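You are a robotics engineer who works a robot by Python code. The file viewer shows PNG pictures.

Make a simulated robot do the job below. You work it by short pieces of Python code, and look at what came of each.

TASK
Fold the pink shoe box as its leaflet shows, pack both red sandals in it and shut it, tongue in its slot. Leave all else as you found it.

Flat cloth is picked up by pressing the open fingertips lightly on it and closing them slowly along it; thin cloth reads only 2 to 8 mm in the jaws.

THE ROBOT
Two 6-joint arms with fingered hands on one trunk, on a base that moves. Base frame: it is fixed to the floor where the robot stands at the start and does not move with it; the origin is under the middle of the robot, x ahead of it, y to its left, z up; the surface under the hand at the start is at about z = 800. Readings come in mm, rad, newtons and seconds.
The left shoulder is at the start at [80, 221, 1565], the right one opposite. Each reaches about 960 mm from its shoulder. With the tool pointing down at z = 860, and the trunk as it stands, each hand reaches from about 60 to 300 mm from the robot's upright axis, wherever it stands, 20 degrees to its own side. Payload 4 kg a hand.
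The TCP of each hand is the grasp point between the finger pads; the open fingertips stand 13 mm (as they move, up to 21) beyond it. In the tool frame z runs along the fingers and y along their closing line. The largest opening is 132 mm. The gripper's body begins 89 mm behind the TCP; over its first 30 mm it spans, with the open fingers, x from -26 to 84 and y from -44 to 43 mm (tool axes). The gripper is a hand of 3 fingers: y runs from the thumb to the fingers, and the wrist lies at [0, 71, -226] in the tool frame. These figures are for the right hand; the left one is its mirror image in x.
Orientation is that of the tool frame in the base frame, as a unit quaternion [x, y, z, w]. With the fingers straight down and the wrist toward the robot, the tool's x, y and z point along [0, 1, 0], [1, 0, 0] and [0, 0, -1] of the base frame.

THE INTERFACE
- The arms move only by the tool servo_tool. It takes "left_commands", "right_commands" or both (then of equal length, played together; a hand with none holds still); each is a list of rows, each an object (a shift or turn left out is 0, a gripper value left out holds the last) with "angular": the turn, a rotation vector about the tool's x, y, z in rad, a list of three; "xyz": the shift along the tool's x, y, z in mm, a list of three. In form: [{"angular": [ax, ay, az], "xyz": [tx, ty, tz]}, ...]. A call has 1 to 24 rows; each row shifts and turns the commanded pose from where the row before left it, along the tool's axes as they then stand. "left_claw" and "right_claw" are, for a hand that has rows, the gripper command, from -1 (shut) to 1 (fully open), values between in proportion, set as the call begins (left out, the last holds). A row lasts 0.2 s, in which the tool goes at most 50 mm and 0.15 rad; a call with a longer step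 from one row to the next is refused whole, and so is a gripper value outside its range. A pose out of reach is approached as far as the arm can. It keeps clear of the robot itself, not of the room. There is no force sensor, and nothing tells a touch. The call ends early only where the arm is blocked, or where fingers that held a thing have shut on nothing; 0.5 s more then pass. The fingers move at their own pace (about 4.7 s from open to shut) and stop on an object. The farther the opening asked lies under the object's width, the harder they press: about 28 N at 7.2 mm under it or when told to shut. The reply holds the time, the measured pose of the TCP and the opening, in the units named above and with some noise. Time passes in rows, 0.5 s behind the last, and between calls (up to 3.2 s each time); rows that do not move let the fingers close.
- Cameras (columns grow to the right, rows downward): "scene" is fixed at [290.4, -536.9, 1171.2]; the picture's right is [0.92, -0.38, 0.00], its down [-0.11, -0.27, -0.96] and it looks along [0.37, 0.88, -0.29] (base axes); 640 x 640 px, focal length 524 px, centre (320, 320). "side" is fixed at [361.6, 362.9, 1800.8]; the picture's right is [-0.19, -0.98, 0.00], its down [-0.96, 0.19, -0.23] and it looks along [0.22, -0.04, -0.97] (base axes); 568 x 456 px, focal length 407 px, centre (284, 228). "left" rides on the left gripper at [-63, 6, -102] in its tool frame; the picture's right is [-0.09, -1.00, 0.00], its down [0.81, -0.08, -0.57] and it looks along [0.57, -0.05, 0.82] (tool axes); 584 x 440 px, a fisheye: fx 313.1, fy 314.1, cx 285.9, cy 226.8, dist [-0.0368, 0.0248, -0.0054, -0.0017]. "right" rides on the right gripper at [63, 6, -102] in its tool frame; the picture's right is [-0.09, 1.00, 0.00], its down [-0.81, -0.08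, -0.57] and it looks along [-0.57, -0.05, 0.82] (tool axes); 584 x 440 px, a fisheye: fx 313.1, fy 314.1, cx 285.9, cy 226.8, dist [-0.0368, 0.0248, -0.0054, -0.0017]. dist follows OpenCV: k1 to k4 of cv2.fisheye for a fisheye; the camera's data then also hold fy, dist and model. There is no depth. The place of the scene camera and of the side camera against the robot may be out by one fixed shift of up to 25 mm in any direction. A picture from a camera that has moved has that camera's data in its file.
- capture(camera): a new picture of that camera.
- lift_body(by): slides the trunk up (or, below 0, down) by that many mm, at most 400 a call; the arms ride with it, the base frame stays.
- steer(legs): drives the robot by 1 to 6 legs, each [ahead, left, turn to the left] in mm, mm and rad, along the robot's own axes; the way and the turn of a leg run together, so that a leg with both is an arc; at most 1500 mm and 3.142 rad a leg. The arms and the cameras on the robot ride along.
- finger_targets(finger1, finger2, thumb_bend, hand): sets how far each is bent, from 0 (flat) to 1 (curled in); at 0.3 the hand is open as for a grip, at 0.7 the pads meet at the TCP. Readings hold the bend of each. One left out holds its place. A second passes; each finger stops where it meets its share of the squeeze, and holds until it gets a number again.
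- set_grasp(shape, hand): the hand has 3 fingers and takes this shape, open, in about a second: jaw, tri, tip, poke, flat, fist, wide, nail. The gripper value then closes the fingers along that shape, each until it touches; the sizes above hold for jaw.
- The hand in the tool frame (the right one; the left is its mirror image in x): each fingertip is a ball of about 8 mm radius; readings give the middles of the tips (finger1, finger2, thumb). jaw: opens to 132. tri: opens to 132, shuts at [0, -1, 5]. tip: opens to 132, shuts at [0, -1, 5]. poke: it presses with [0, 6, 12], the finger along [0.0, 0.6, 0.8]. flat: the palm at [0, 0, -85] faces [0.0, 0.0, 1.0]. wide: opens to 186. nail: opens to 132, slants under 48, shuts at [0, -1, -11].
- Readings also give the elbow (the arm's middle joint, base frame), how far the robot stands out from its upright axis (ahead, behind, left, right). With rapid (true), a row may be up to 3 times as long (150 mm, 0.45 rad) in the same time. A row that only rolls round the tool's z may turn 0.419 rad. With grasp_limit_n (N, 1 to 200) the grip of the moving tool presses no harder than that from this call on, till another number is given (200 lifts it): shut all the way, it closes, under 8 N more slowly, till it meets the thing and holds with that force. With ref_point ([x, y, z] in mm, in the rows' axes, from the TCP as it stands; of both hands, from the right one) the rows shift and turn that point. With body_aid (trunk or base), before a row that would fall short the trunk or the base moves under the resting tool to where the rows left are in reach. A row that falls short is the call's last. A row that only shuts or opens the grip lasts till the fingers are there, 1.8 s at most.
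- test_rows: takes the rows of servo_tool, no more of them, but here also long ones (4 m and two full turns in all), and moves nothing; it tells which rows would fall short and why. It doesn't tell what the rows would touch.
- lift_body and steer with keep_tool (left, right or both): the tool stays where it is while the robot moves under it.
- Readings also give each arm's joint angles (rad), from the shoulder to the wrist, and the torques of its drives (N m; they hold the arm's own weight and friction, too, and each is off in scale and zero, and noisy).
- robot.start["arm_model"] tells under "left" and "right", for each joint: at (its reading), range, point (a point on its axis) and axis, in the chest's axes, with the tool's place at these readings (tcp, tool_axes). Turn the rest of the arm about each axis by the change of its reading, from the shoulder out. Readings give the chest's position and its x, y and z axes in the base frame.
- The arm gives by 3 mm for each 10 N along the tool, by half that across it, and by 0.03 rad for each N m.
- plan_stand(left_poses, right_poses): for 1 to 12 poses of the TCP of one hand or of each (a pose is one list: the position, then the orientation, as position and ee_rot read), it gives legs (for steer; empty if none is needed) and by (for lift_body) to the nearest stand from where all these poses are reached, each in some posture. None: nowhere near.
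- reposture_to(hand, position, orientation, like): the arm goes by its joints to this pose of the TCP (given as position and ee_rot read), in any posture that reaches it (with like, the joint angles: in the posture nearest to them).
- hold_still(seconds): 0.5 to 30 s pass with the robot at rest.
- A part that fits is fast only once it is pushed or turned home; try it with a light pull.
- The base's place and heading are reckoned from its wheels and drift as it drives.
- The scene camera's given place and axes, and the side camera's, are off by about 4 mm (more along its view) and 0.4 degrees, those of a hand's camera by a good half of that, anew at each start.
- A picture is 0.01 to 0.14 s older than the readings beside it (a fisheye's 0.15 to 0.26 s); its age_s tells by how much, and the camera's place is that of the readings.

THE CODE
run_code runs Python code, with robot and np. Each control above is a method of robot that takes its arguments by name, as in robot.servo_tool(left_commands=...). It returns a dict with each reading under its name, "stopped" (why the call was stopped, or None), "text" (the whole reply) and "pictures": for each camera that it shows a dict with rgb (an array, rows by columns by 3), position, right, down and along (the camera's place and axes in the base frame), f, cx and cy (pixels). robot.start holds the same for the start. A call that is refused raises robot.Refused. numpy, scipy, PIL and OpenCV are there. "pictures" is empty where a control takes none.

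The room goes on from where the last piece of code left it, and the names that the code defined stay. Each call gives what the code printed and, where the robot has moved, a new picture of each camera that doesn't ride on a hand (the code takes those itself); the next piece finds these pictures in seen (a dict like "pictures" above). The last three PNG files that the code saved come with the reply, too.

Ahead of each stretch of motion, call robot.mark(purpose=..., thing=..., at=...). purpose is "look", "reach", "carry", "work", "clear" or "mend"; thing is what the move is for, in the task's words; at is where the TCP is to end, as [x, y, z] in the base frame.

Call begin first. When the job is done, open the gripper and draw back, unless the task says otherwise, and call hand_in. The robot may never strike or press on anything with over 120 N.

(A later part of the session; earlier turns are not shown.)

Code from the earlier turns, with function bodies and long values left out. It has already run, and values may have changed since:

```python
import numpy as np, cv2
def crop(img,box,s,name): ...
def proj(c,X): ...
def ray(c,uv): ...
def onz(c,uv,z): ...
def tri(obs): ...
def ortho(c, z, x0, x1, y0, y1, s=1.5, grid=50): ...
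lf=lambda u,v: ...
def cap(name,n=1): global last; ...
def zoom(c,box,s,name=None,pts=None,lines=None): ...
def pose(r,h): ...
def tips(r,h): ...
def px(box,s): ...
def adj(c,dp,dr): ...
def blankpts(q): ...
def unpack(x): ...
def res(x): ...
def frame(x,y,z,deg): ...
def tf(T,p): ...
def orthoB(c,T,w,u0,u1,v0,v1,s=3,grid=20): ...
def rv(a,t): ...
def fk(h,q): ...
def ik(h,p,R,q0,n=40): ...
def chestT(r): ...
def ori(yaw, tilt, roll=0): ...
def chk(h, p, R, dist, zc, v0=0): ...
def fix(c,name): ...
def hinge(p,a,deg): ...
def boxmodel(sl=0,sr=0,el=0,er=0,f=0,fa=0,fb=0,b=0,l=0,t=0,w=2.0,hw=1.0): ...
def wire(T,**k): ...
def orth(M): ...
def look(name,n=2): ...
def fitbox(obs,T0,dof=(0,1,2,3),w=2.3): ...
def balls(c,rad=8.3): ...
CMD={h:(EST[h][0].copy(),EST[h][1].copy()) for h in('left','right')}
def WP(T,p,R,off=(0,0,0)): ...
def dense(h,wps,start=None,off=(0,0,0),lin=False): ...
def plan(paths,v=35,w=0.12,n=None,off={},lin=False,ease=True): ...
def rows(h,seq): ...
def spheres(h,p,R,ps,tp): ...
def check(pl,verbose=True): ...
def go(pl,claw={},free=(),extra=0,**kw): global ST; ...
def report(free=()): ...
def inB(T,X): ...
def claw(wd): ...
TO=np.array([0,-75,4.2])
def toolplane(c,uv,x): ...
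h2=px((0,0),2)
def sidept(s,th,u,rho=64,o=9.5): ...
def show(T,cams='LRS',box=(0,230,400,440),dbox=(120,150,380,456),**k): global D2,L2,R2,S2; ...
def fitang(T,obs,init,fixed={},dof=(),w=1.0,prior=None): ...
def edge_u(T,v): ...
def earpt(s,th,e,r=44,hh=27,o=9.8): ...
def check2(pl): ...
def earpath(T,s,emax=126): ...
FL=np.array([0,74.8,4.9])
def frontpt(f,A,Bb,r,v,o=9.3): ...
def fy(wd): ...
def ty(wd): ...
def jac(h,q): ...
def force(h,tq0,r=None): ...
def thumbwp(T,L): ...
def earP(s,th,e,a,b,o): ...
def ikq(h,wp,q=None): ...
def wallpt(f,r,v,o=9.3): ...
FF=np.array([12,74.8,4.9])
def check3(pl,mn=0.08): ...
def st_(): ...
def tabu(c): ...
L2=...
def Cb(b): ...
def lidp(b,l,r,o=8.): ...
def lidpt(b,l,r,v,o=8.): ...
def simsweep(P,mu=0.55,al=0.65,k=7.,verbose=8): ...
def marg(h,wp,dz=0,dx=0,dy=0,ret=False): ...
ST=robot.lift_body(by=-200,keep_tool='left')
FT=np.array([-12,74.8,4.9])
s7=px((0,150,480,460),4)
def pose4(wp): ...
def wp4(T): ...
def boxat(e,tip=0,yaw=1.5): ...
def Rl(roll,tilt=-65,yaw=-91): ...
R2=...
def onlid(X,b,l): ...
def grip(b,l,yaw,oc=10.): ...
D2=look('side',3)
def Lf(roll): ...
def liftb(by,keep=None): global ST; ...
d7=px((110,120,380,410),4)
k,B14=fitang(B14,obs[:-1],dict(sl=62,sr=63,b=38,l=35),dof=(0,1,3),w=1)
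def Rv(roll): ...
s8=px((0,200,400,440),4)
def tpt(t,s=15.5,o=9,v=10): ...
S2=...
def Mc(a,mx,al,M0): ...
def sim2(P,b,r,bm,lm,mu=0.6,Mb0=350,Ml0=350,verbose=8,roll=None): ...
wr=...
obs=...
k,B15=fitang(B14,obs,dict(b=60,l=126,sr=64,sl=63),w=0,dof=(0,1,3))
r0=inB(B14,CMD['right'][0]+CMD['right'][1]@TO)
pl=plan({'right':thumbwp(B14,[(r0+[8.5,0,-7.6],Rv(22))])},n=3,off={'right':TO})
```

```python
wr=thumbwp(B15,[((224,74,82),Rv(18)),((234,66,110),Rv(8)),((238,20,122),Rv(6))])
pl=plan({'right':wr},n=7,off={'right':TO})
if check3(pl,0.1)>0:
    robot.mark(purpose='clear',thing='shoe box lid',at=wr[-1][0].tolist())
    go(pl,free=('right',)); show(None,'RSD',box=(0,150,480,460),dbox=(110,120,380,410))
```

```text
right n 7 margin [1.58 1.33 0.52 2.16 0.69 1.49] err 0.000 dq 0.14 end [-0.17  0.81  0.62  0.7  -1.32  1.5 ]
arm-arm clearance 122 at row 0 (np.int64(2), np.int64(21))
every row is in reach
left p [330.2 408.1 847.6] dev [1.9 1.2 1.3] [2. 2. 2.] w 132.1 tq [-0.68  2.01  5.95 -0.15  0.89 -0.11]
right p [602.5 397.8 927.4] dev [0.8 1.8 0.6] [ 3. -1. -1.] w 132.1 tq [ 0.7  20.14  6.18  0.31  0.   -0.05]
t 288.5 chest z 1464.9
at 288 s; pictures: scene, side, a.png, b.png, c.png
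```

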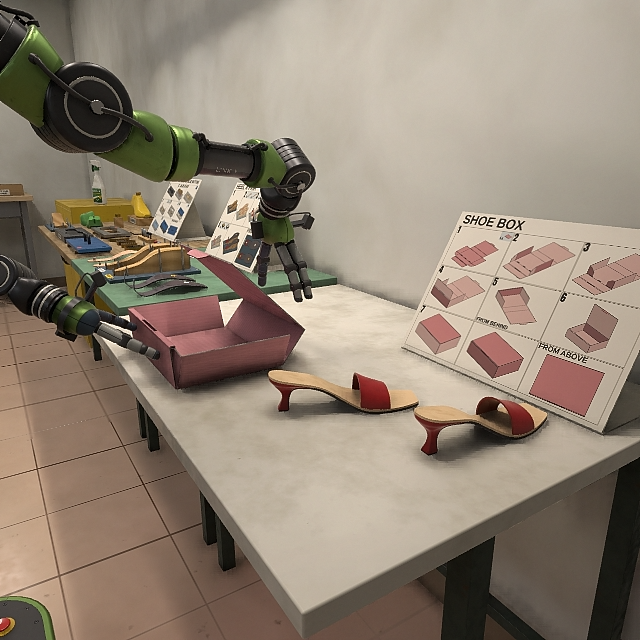

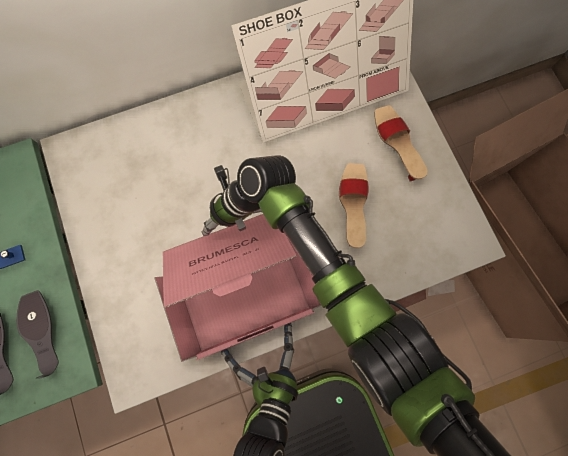

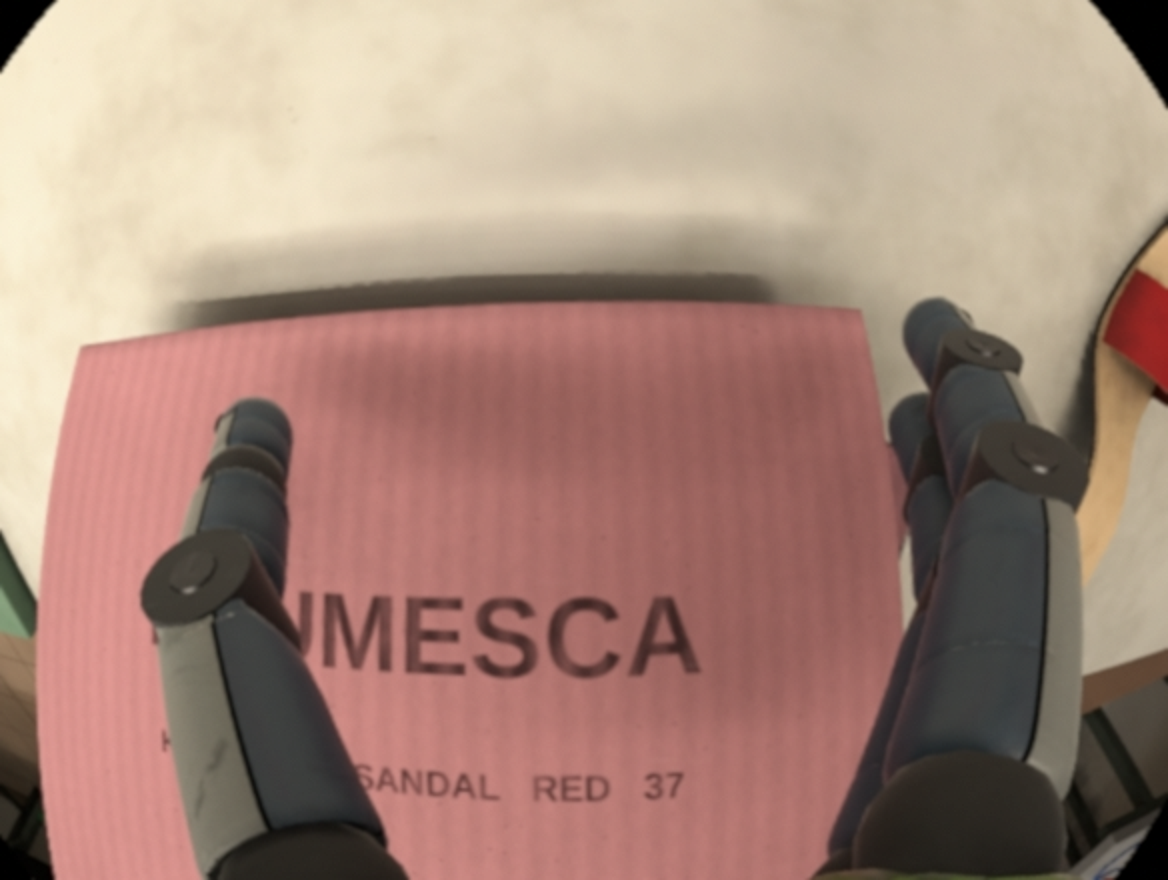

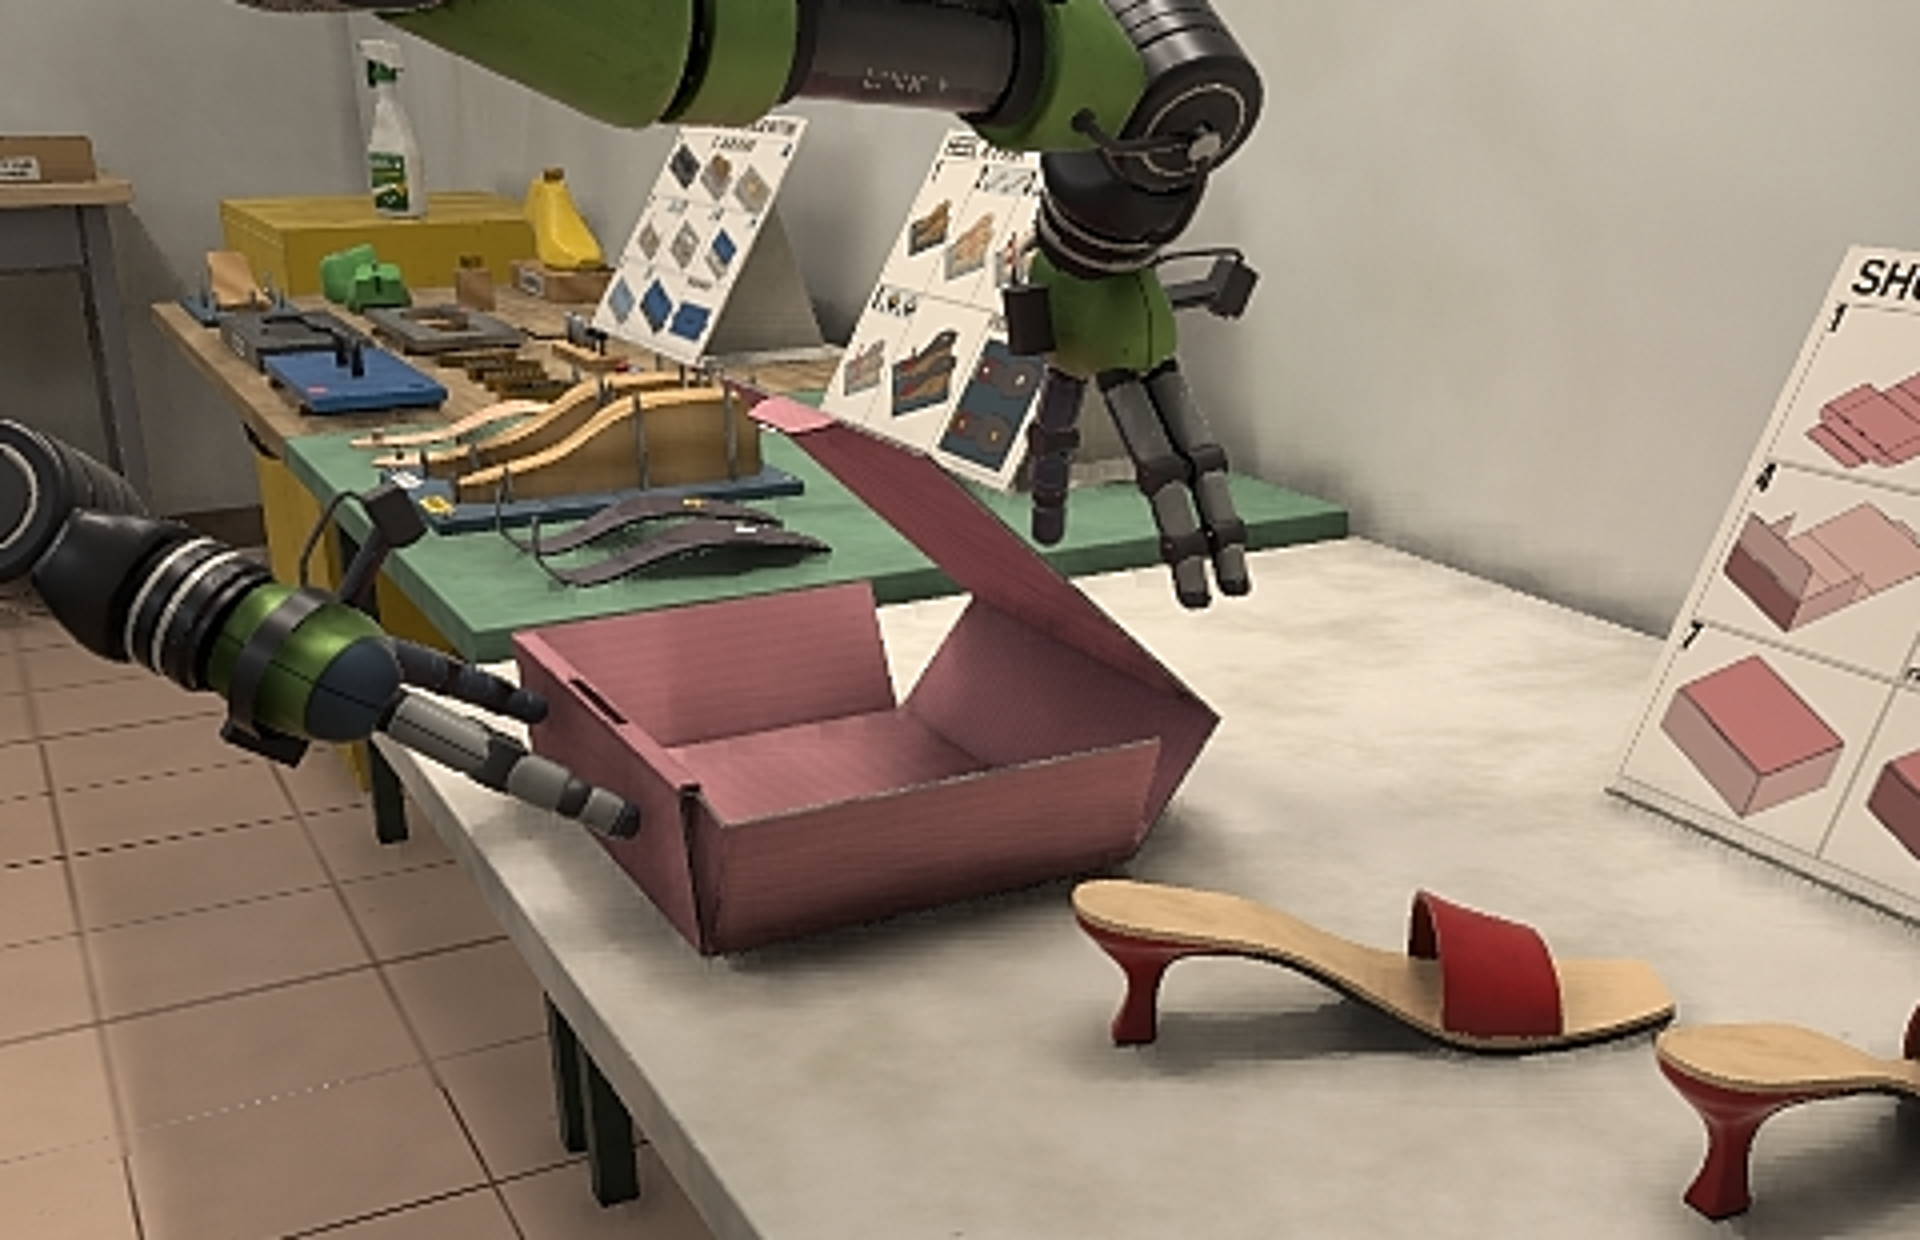

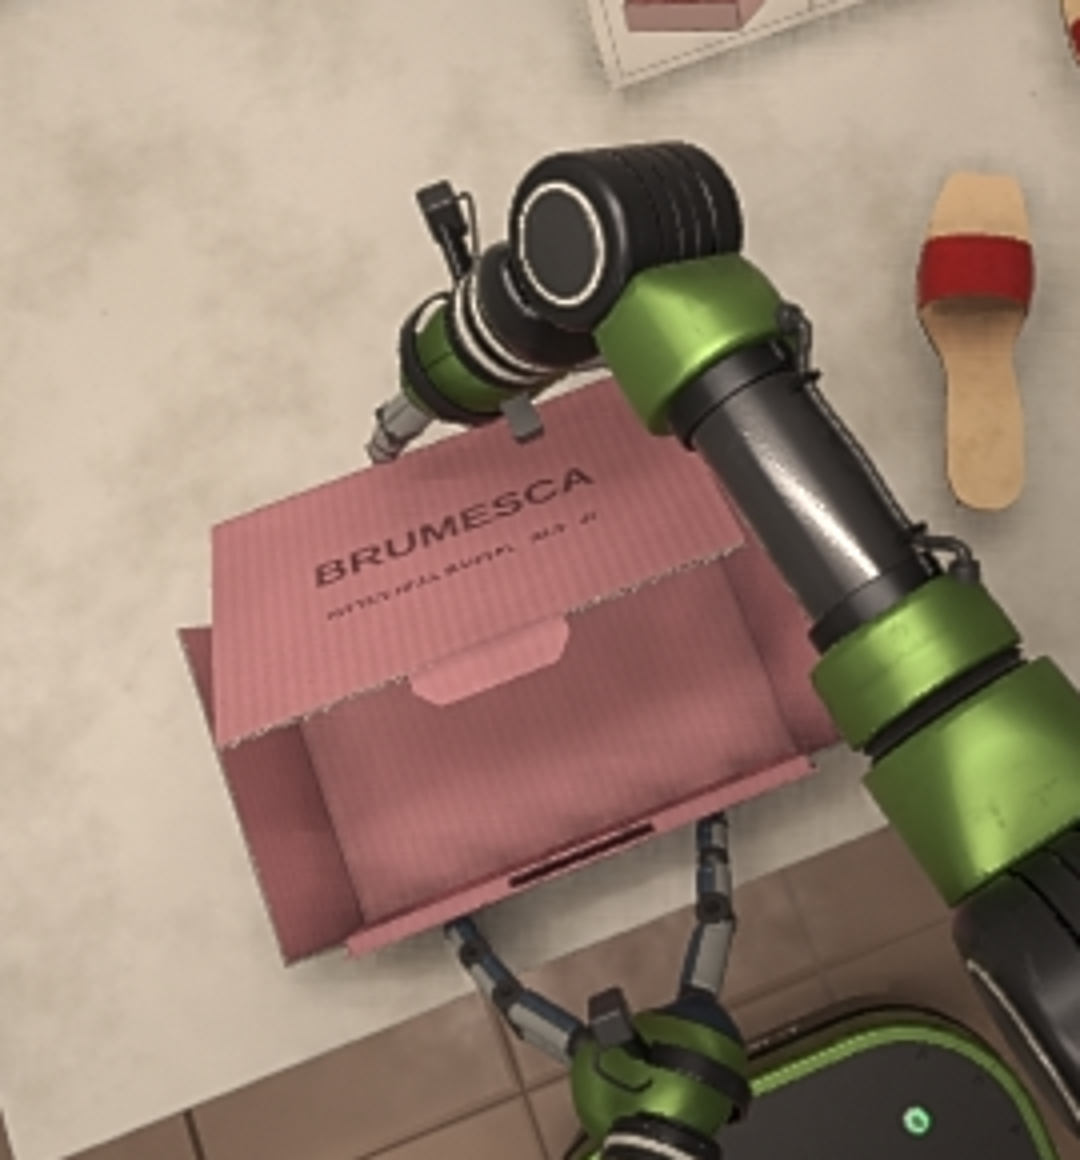

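```python
obs=[(S2,'lid',0,s7(1222,716)),(S2,'lid',3,s7(928,456)),(S2,'lid',1,s7(970,595)),(D2,'lid',2,d7(220,749)),(D2,'lid',3,d7(746,545)),(D2,'lid',1,d7(212,524)),(R2,'lid',1,h2(80,346)),(R2,'lid',0,h2(862,309)),(S2,'sideR',2,s7(1162,738)),(S2,'sideR',3,s7(725,827)),(S2,'front',0,s7(703,957)),(S2,'sideL',2,s7(870,584)),(D2,'sideL',2,d7(178,630)),(D2,'sideL',3,d7(285,967)),(D2,'tongue',3,d7(441,707)),(D2,'tongue',4,d7(561,658)),(S2,'tongue',4,s7(785,432)),(S2,'tongue',3,s7(747,414))]
k,B15=fitang(B15,obs,dict(b=52,l=80,sr=64,sl=63,t=55),w=0.5,dof=(0,1,3)); print(lidp(k['b'],k['l'],199.5,0))
S2=look('scene',5); D2=look('side',5)
zoom(S2,(255,355,565,465),6,'a.png'); zoom(D2,(325,95,445,255),8,'b.png')
```

```text
{'b': 50.4, 'l': 85.2, 'sr': 64.8, 'sl': 61.7, 't': 57.2} [353.81 409.47 800.     9.54] res [ 0.4  0.7 -0.5 -0.2  2.4  0.1 -0.1 -0.3  0.7 -0.1  0.7  0.3  0.1  0.1 -4.5  0.4 -0.3  0.5  0.6 -0.5  0.5  0.4  0.  -0.1  0.  -0.1 -0.2 -0.3  0.4  0.1  0.4
  0.7  1.8  0.1 -0.  -0.3]
[106.04 200.44]
at 288 s; pictures: a.png, b.png
```

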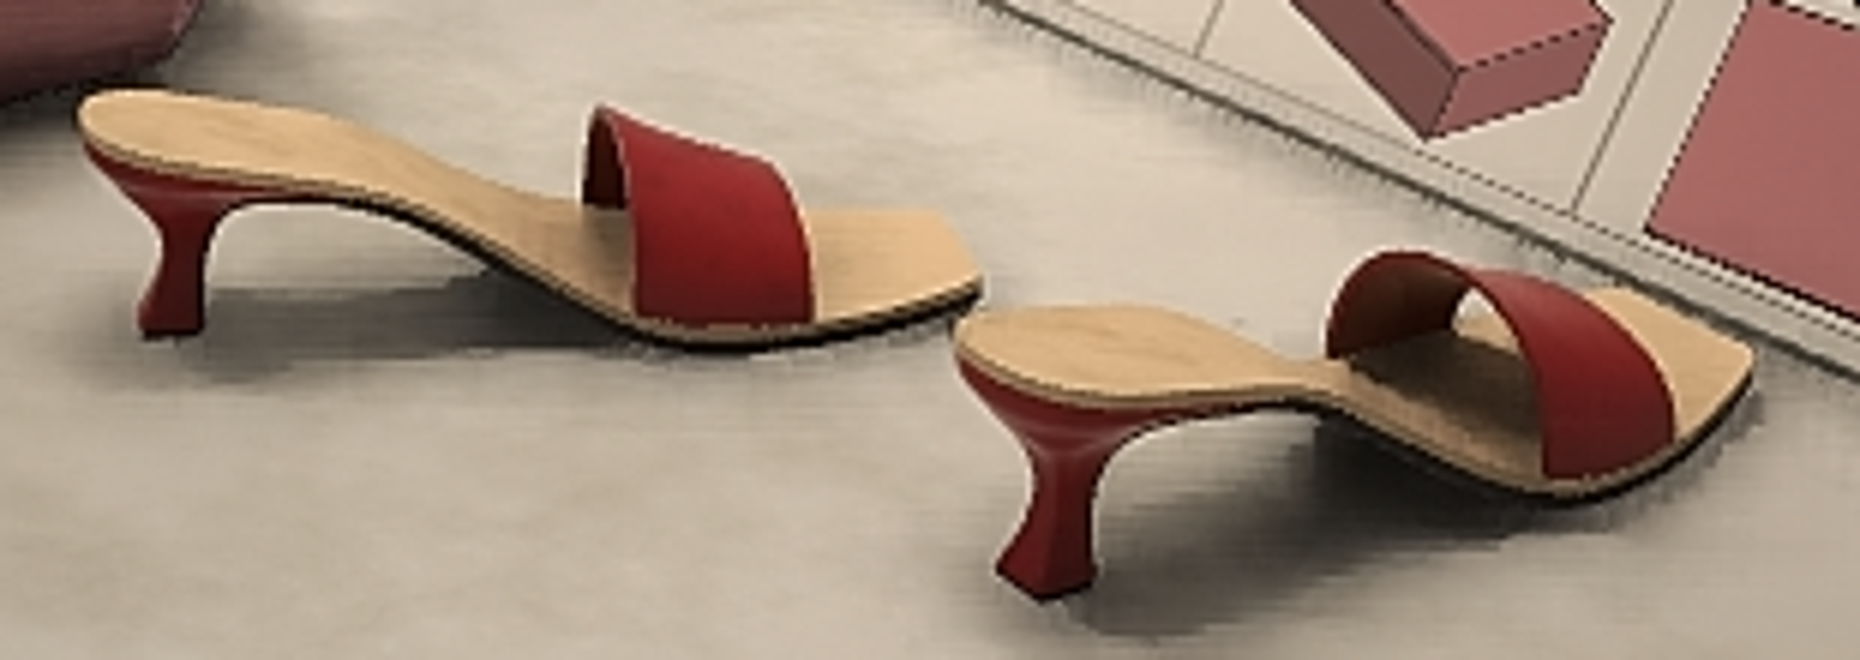

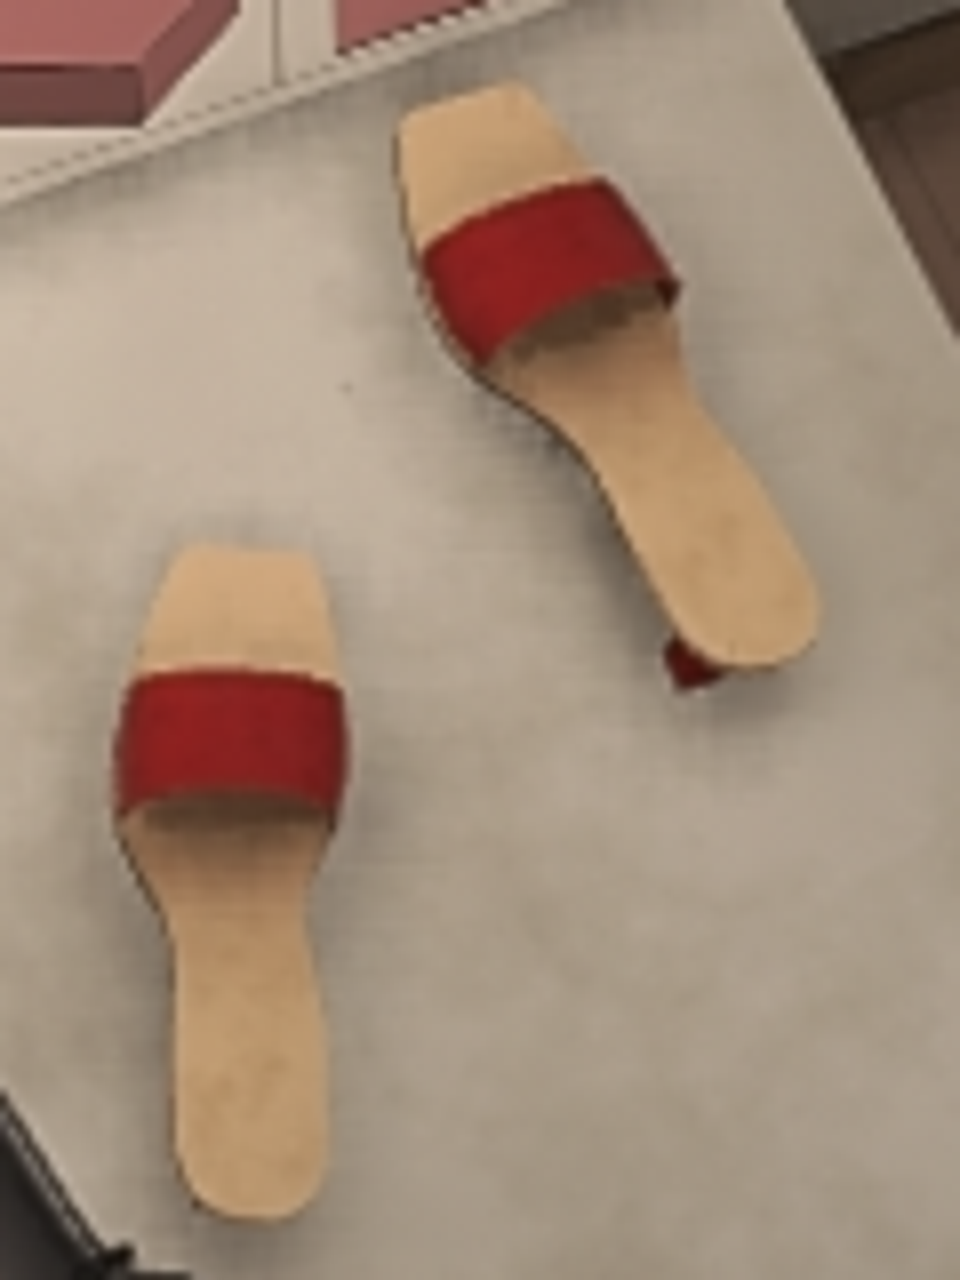

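```python
def hsph(h,p,R,wd):
    sx=1 if h=='right' else -1
    L=[((0,-18,-110),28),((0,18,-110),28),((0,0,-130),34),((sx*45,6,-112),10),((sx*74,6,-111),17),((sx*60,6,-140),10),((-sx*36,-5,-110),16),((-sx*36,12,-118),16),((0,20,-165),35),((0,45,-195),40),((0,71,-226),55)]
    for t in(fy(wd)+[12,0,0],fy(wd)-[12,0,0],ty(wd)):
        sg=np.sign(t[1]); k_=np.array([t[0],sg*(27+0.5*abs(t[1])),-44]); b_=np.array([t[0],sg*25,-88]); j=np.array([t[0],sg*(20+0.7*abs(t[1])),-16])
        L+=[(t,8),(j,10),((j+k_)/2,10),(k_,12),((k_+b_)/2,11)]
    return np.array([p+R@np.array(a,float) for a,r in L]),np.array([r for a,r in L])
def pdist(X,P):
    n=np.cross(P[1]-P[0],P[2]-P[1]); n/=np.linalg.norm(n); d=(X-P[0])@n; ins=np.ones(len(X),bool); de=np.full(len(X),1e9)
    for a,b in zip(P,np.roll(P,-1,0)):
        ins&=np.cross(b-a,X-a)@n>=0; s=np.clip((X-a)@(b-a)/((b-a)@(b-a)),0,1); de=np.minimum(de,np.linalg.norm(X-a-s[:,None]*(b-a),axis=1))
    return np.where(ins,np.abs(d),de)
def boxclear(pl,T,kk,wd,names=('sideL','sideR','front','inner','back','lid','tongue')):
    M=boxmodel(w=1,**{**dict(f=88,fa=90,fb=90),**kk})
    for h,seq in pl.items():
        o=[]
        for i,(p,R) in enumerate(seq):
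            w_=wd[h][min(i,len(wd[h])-1)] if hasattr(wd[h],'__len__') else wd[h]
            X,r=hsph(h,p,R,w_); X=inB(T,X); ds={n:(pdist(X,M[n])-r) for n in names}; n=min(ds,key=lambda a:ds[a].min()); o.append('%d%s%d'%(ds[n].min(),n[0]+n[-1],ds[n].argmin()))
        print(h,' '.join(o))
def ramp(a,b): return [max(b,a-5.6*i) if b<a else min(b,a+5.6*i) for i in range(40)]
T80,F80=ty(80),fy(80); KB=dict(k)
wr=[WP(B15,(228,-200,150),ori(-72,4,14)),WP(B15,(150,-255,160),ori(-15,33,5)),WP(B15,(72,-185,135),ori(45,14,-25)),WP(B15,(52,-203,95),ori(68,0,-22),T80),WP(B15,(55,-196,57),ori(72,0,-22),T80)]
wl=[WP(B15,(-38,25,66),Lf(-52)),WP(B15,(-28,95,108),ori(90,0,-44)),WP(B15,(30,200,104),ori(90,0,-42),F80),WP(B15,(55,196,54),ori(90,0,-40),F80)]
pr=plan({'right':wr},v=40,w=0.145); pl_=plan({'left':wl},n=14); n=len(pr['right'])
pl={'right':pr['right'],'left':[CMD['left']]*0+pl_['left']+[pl_['left'][-1]]*(n-14)}
boxclear(pl,B15,KB,{'left':ramp(132,80),'right':ramp(132,80)}); check3(pl)
```

```text
right 28ld21 28ld21 27ld21 24ld21 20ld21 29ld22 40ld22 54ld24 67ld24 77ld4 63ld4 53ld4 47ld4 48ld4 55ld4 40ld14 22ld14 13ld14 12ld19 11ld19 24ld19 33ld7 21sR21 20sR22
left 9ft16 15ft16 13ft16 18ft16 23ft21 26ft21 24ft21 21ft21 21ir21 27ir21 24sL11 16sL11 16sL16 13ir24 13ir24 13ir24 13ir24 13ir24 13ir24 13ir24 13ir24 13ir24 13ir24 13ir24
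left n 24 margin [1.24 0.71 0.57 1.98 0.88 1.6 ] err 0.000 dq 0.13 end [ 0.05 -0.18  1.69  0.88 -1.06  0.98]
right n 24 margin [ 1.45  1.29  0.68  2.1  -0.07  1.52] err 0.000 dq 0.14 end [-0.42  0.18  1.41 -0.76 -1.81 -0.78]
arm-arm clearance 127 at row 23 (np.int64(0), np.int64(18))
right hand would fall short: row 13, 14, 15, 16, 17 (row 13: joint 5 at its end (1 is at the shoulder); short by 11.0 mm and 0.122 rad; another posture of the arm reaches the last pose; with body_aid the robot looks for a place from which the rows are in reach)
at 288 s; pictures: scene, side
```

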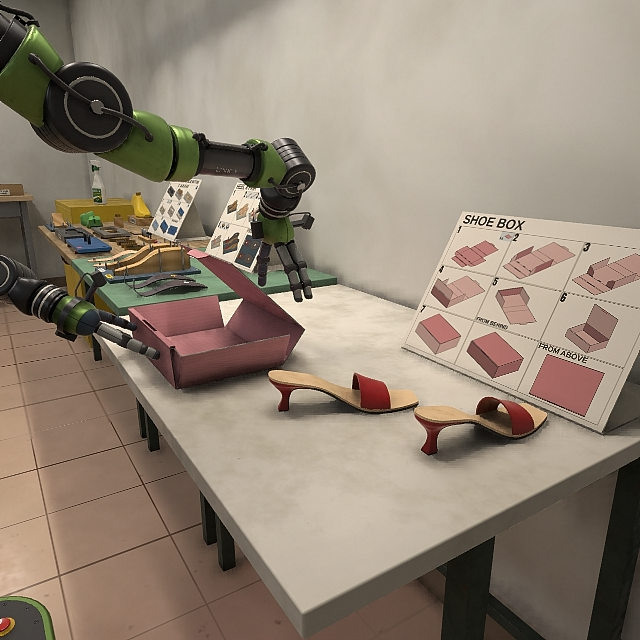

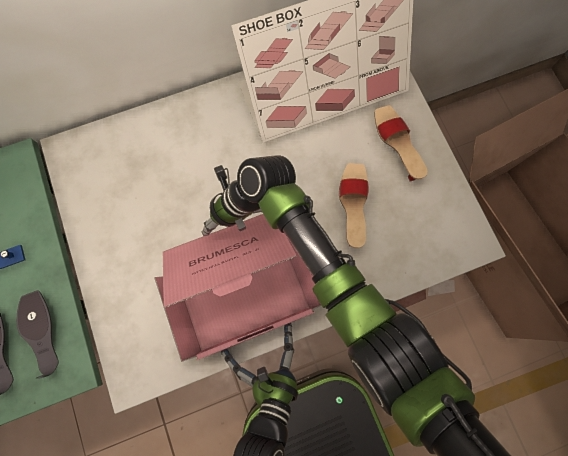

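```python
import inspect
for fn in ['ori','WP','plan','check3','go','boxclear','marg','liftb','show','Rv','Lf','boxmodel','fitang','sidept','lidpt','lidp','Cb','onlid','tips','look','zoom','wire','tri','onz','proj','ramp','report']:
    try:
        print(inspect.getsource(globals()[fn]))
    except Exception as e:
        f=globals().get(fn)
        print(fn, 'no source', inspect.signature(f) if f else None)
show(None,'SD')
```

```text
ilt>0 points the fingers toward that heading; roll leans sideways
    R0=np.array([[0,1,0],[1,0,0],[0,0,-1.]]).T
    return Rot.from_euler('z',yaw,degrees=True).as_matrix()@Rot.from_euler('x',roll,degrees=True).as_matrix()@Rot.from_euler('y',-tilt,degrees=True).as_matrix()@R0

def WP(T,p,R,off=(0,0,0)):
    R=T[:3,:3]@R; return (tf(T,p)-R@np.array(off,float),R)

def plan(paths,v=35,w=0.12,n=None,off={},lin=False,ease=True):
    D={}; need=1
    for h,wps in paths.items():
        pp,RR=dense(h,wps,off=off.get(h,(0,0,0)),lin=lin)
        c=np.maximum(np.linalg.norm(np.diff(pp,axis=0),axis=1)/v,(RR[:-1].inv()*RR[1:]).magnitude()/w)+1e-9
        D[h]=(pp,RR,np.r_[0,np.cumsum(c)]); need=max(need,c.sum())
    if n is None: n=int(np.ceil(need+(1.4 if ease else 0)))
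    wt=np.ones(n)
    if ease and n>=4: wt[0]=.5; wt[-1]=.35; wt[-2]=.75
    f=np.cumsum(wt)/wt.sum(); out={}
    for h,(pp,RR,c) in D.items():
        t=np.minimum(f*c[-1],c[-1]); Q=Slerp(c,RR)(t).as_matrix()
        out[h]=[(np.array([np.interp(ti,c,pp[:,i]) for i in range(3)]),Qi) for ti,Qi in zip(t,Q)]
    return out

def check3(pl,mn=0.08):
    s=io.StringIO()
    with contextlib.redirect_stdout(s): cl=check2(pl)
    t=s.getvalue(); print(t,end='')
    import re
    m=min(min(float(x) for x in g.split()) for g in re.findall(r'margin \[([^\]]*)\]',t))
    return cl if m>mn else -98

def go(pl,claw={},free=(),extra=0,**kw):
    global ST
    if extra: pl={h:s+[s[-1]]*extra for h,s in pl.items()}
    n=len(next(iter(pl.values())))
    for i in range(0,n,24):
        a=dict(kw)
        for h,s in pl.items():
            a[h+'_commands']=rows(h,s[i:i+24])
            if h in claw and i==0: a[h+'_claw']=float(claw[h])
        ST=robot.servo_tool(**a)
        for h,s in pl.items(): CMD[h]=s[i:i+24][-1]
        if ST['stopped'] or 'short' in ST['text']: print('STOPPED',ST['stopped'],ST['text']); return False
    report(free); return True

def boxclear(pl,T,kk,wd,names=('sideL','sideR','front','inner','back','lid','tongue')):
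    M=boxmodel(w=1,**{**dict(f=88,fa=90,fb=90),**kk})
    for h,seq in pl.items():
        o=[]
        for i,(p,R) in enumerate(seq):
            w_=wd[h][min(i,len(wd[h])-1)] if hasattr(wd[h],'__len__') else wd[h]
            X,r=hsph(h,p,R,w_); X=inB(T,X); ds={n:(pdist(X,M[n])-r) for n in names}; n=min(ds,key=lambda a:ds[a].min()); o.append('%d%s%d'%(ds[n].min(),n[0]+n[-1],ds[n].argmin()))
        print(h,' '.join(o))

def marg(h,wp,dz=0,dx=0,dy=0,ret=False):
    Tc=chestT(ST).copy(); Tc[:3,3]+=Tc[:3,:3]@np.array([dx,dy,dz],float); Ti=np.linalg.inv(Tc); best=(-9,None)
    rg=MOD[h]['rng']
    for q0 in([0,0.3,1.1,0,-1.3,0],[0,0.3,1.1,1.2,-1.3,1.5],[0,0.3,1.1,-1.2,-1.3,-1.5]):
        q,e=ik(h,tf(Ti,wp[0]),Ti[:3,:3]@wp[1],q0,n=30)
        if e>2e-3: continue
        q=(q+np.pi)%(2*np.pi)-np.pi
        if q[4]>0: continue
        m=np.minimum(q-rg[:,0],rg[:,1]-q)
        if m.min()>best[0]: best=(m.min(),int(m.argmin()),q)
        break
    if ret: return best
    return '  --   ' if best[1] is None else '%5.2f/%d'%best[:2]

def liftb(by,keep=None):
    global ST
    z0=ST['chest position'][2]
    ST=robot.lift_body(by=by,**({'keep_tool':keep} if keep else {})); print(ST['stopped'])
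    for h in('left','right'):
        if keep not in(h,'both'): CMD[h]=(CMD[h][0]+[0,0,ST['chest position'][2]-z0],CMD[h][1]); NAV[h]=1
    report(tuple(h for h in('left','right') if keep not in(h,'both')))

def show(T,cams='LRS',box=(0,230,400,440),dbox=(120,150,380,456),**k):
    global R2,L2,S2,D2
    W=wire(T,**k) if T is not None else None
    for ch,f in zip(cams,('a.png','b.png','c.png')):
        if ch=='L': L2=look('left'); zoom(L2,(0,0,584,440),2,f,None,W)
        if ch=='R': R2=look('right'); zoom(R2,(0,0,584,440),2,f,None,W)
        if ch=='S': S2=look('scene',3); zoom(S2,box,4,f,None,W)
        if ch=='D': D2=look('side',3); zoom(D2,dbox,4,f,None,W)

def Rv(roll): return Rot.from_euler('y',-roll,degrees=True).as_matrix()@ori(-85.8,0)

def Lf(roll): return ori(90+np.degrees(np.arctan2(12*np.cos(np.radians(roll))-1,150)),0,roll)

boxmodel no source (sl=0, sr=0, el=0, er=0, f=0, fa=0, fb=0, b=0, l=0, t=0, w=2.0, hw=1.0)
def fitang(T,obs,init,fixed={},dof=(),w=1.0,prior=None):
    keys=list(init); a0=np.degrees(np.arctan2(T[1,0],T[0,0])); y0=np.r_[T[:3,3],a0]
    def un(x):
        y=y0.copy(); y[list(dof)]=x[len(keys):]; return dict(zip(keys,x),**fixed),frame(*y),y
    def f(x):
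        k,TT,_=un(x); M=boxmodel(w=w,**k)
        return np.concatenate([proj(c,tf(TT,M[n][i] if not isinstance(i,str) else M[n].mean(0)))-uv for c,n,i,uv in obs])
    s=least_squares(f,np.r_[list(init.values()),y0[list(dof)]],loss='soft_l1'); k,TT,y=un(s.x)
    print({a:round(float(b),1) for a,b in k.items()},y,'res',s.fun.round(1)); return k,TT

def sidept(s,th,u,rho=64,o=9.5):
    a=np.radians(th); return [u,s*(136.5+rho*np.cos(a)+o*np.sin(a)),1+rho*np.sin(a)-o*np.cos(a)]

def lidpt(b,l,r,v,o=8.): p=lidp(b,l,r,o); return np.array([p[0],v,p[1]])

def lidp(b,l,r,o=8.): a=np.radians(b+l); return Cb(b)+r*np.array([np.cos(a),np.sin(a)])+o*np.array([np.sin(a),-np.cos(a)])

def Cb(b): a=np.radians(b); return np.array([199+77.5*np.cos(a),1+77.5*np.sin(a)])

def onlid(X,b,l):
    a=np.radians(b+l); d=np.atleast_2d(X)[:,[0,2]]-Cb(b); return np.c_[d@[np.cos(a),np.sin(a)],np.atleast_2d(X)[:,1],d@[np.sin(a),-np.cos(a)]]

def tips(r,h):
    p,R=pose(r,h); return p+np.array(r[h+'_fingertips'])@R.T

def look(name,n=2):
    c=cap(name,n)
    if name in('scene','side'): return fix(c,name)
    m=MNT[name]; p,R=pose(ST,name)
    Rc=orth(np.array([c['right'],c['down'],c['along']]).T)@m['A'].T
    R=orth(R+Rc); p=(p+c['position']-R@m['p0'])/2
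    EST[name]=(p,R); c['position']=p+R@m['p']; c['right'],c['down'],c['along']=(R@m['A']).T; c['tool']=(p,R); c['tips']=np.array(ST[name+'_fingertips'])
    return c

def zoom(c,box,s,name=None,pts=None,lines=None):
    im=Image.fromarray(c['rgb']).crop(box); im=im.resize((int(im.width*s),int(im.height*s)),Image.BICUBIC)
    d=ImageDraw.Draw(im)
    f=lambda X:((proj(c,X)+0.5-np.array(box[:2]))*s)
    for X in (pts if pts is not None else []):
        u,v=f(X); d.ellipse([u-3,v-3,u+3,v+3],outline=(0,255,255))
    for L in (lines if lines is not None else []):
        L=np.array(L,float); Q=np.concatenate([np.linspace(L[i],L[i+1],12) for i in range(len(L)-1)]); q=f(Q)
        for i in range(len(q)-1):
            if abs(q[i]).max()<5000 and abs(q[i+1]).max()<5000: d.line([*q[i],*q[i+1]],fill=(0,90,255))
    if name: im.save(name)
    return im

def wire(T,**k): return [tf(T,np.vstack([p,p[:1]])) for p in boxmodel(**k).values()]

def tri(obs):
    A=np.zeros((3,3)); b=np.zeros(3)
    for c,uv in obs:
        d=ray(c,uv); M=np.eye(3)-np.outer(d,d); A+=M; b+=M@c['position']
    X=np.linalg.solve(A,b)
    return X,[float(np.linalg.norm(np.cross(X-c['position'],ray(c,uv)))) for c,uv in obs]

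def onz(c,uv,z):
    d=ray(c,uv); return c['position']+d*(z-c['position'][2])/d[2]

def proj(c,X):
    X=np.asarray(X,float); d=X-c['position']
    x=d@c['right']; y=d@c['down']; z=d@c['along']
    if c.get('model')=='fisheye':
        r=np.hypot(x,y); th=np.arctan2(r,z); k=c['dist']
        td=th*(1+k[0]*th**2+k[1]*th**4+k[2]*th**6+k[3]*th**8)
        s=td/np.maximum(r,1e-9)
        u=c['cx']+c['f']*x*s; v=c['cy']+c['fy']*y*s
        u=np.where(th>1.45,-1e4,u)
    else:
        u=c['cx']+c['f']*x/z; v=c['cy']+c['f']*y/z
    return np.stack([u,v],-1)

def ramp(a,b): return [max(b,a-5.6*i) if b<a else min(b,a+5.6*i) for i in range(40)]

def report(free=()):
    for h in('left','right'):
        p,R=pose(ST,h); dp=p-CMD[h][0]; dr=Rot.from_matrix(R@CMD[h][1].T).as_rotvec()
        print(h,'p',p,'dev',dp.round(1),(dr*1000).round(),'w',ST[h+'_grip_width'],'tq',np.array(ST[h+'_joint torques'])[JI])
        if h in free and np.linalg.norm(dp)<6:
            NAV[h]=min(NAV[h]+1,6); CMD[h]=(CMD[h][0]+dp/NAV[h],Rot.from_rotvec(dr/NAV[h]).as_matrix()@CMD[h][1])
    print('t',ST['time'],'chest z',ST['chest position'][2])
at 288 s; pictures: a.png, b.png
```

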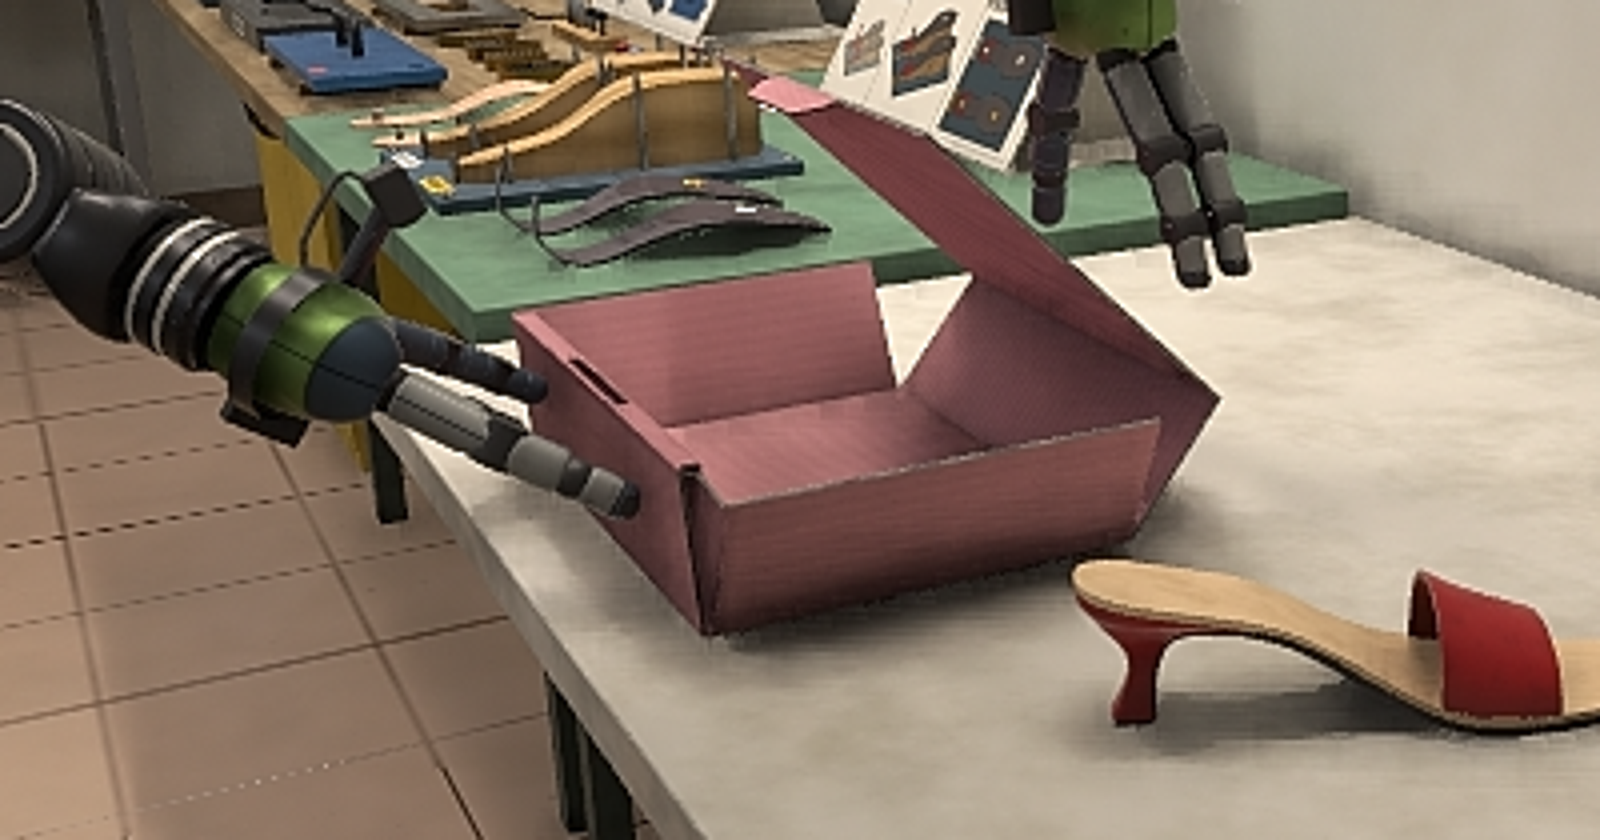

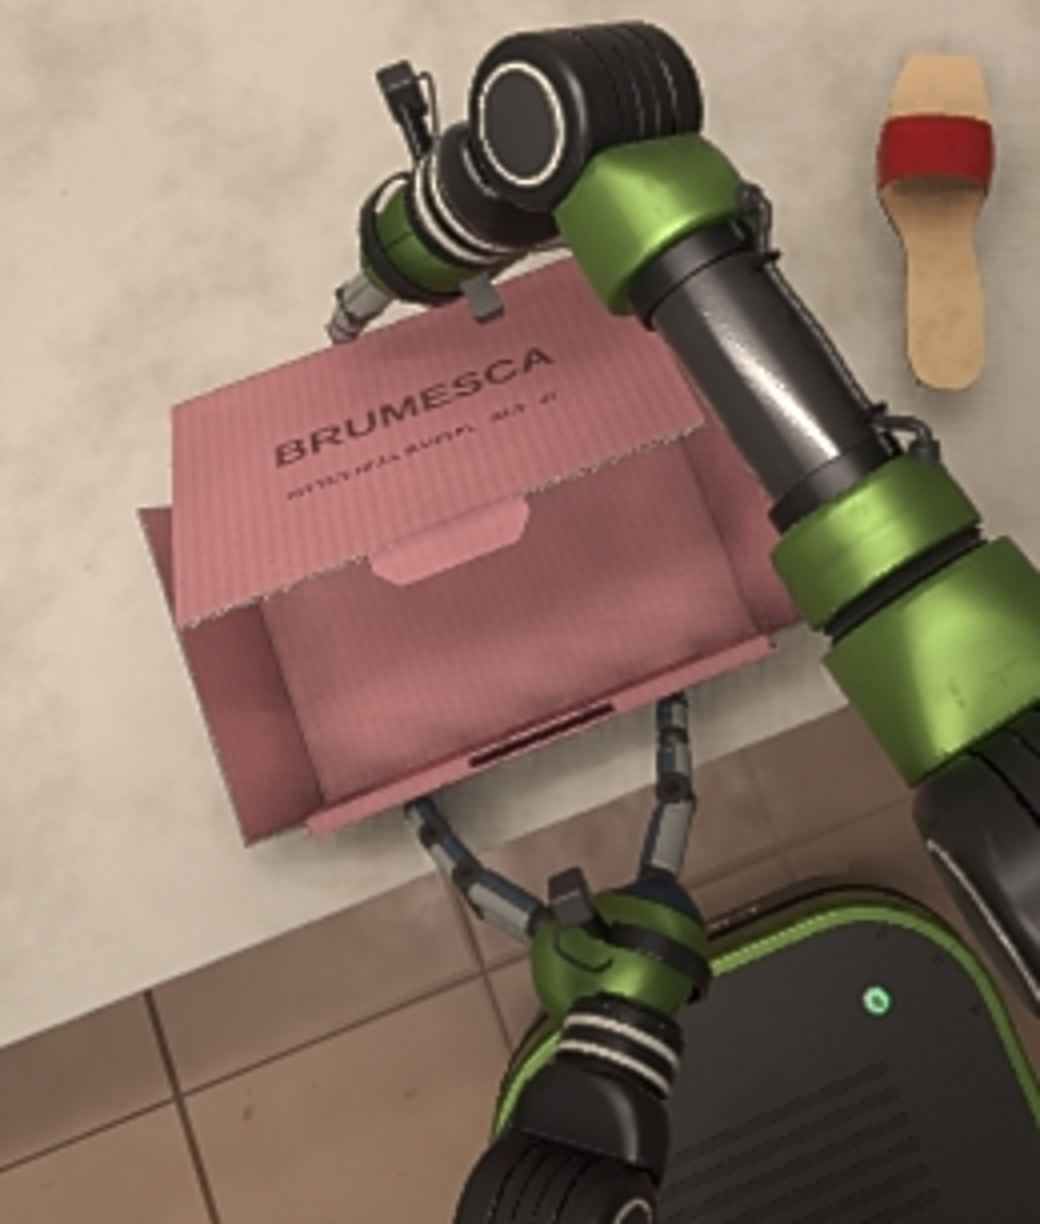

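```python
S2=look('scene',6); zoom(S2,(0,0,640,640),2,'a.png'); zoom(S2,(400,260,640,440),7,'b.png'); zoom(D2,(0,0,568,456),2,'c.png')
import os
print([f for f in os.listdir('.') if f.endswith('.png')])
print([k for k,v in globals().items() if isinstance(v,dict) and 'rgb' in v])
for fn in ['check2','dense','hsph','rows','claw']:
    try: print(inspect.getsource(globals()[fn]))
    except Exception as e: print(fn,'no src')
print(KB,T80,F80,TO,FL,FF,FT)
```

```text
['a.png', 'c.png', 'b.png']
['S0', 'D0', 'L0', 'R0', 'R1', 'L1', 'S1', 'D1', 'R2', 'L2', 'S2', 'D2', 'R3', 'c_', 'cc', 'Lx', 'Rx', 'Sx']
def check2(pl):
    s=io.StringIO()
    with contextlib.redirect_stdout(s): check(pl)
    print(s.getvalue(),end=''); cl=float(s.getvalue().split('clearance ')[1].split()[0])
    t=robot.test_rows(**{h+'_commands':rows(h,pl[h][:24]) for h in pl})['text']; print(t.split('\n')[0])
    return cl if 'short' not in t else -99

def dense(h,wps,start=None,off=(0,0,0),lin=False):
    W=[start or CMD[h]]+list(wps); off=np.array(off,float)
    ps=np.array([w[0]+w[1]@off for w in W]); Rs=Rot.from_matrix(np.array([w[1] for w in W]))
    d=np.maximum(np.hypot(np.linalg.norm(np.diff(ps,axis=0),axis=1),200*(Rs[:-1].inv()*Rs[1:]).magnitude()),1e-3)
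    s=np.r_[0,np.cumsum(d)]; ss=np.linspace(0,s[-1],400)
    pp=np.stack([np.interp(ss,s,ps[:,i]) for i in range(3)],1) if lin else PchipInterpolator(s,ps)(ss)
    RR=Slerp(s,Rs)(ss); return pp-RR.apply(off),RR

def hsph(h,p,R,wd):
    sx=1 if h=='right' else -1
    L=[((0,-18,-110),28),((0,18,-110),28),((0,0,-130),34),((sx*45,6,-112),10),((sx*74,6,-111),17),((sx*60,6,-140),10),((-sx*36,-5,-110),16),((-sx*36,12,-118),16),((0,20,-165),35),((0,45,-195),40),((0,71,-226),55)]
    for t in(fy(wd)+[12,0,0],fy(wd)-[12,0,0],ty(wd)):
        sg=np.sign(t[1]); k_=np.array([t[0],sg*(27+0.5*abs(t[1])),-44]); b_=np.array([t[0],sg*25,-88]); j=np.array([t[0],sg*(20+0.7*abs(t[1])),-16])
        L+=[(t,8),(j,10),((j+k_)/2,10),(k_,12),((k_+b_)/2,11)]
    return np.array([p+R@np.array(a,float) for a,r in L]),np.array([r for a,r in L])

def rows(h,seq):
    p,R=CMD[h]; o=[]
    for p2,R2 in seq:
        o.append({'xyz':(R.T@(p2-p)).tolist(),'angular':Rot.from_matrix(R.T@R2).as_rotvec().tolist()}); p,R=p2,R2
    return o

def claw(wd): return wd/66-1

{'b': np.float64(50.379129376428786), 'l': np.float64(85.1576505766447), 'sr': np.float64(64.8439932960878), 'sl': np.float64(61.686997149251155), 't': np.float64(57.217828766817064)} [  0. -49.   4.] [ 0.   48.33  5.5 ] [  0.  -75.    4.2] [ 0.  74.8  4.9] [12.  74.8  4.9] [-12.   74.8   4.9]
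at 288 s; pictures: a.png, b.png, c.png
```

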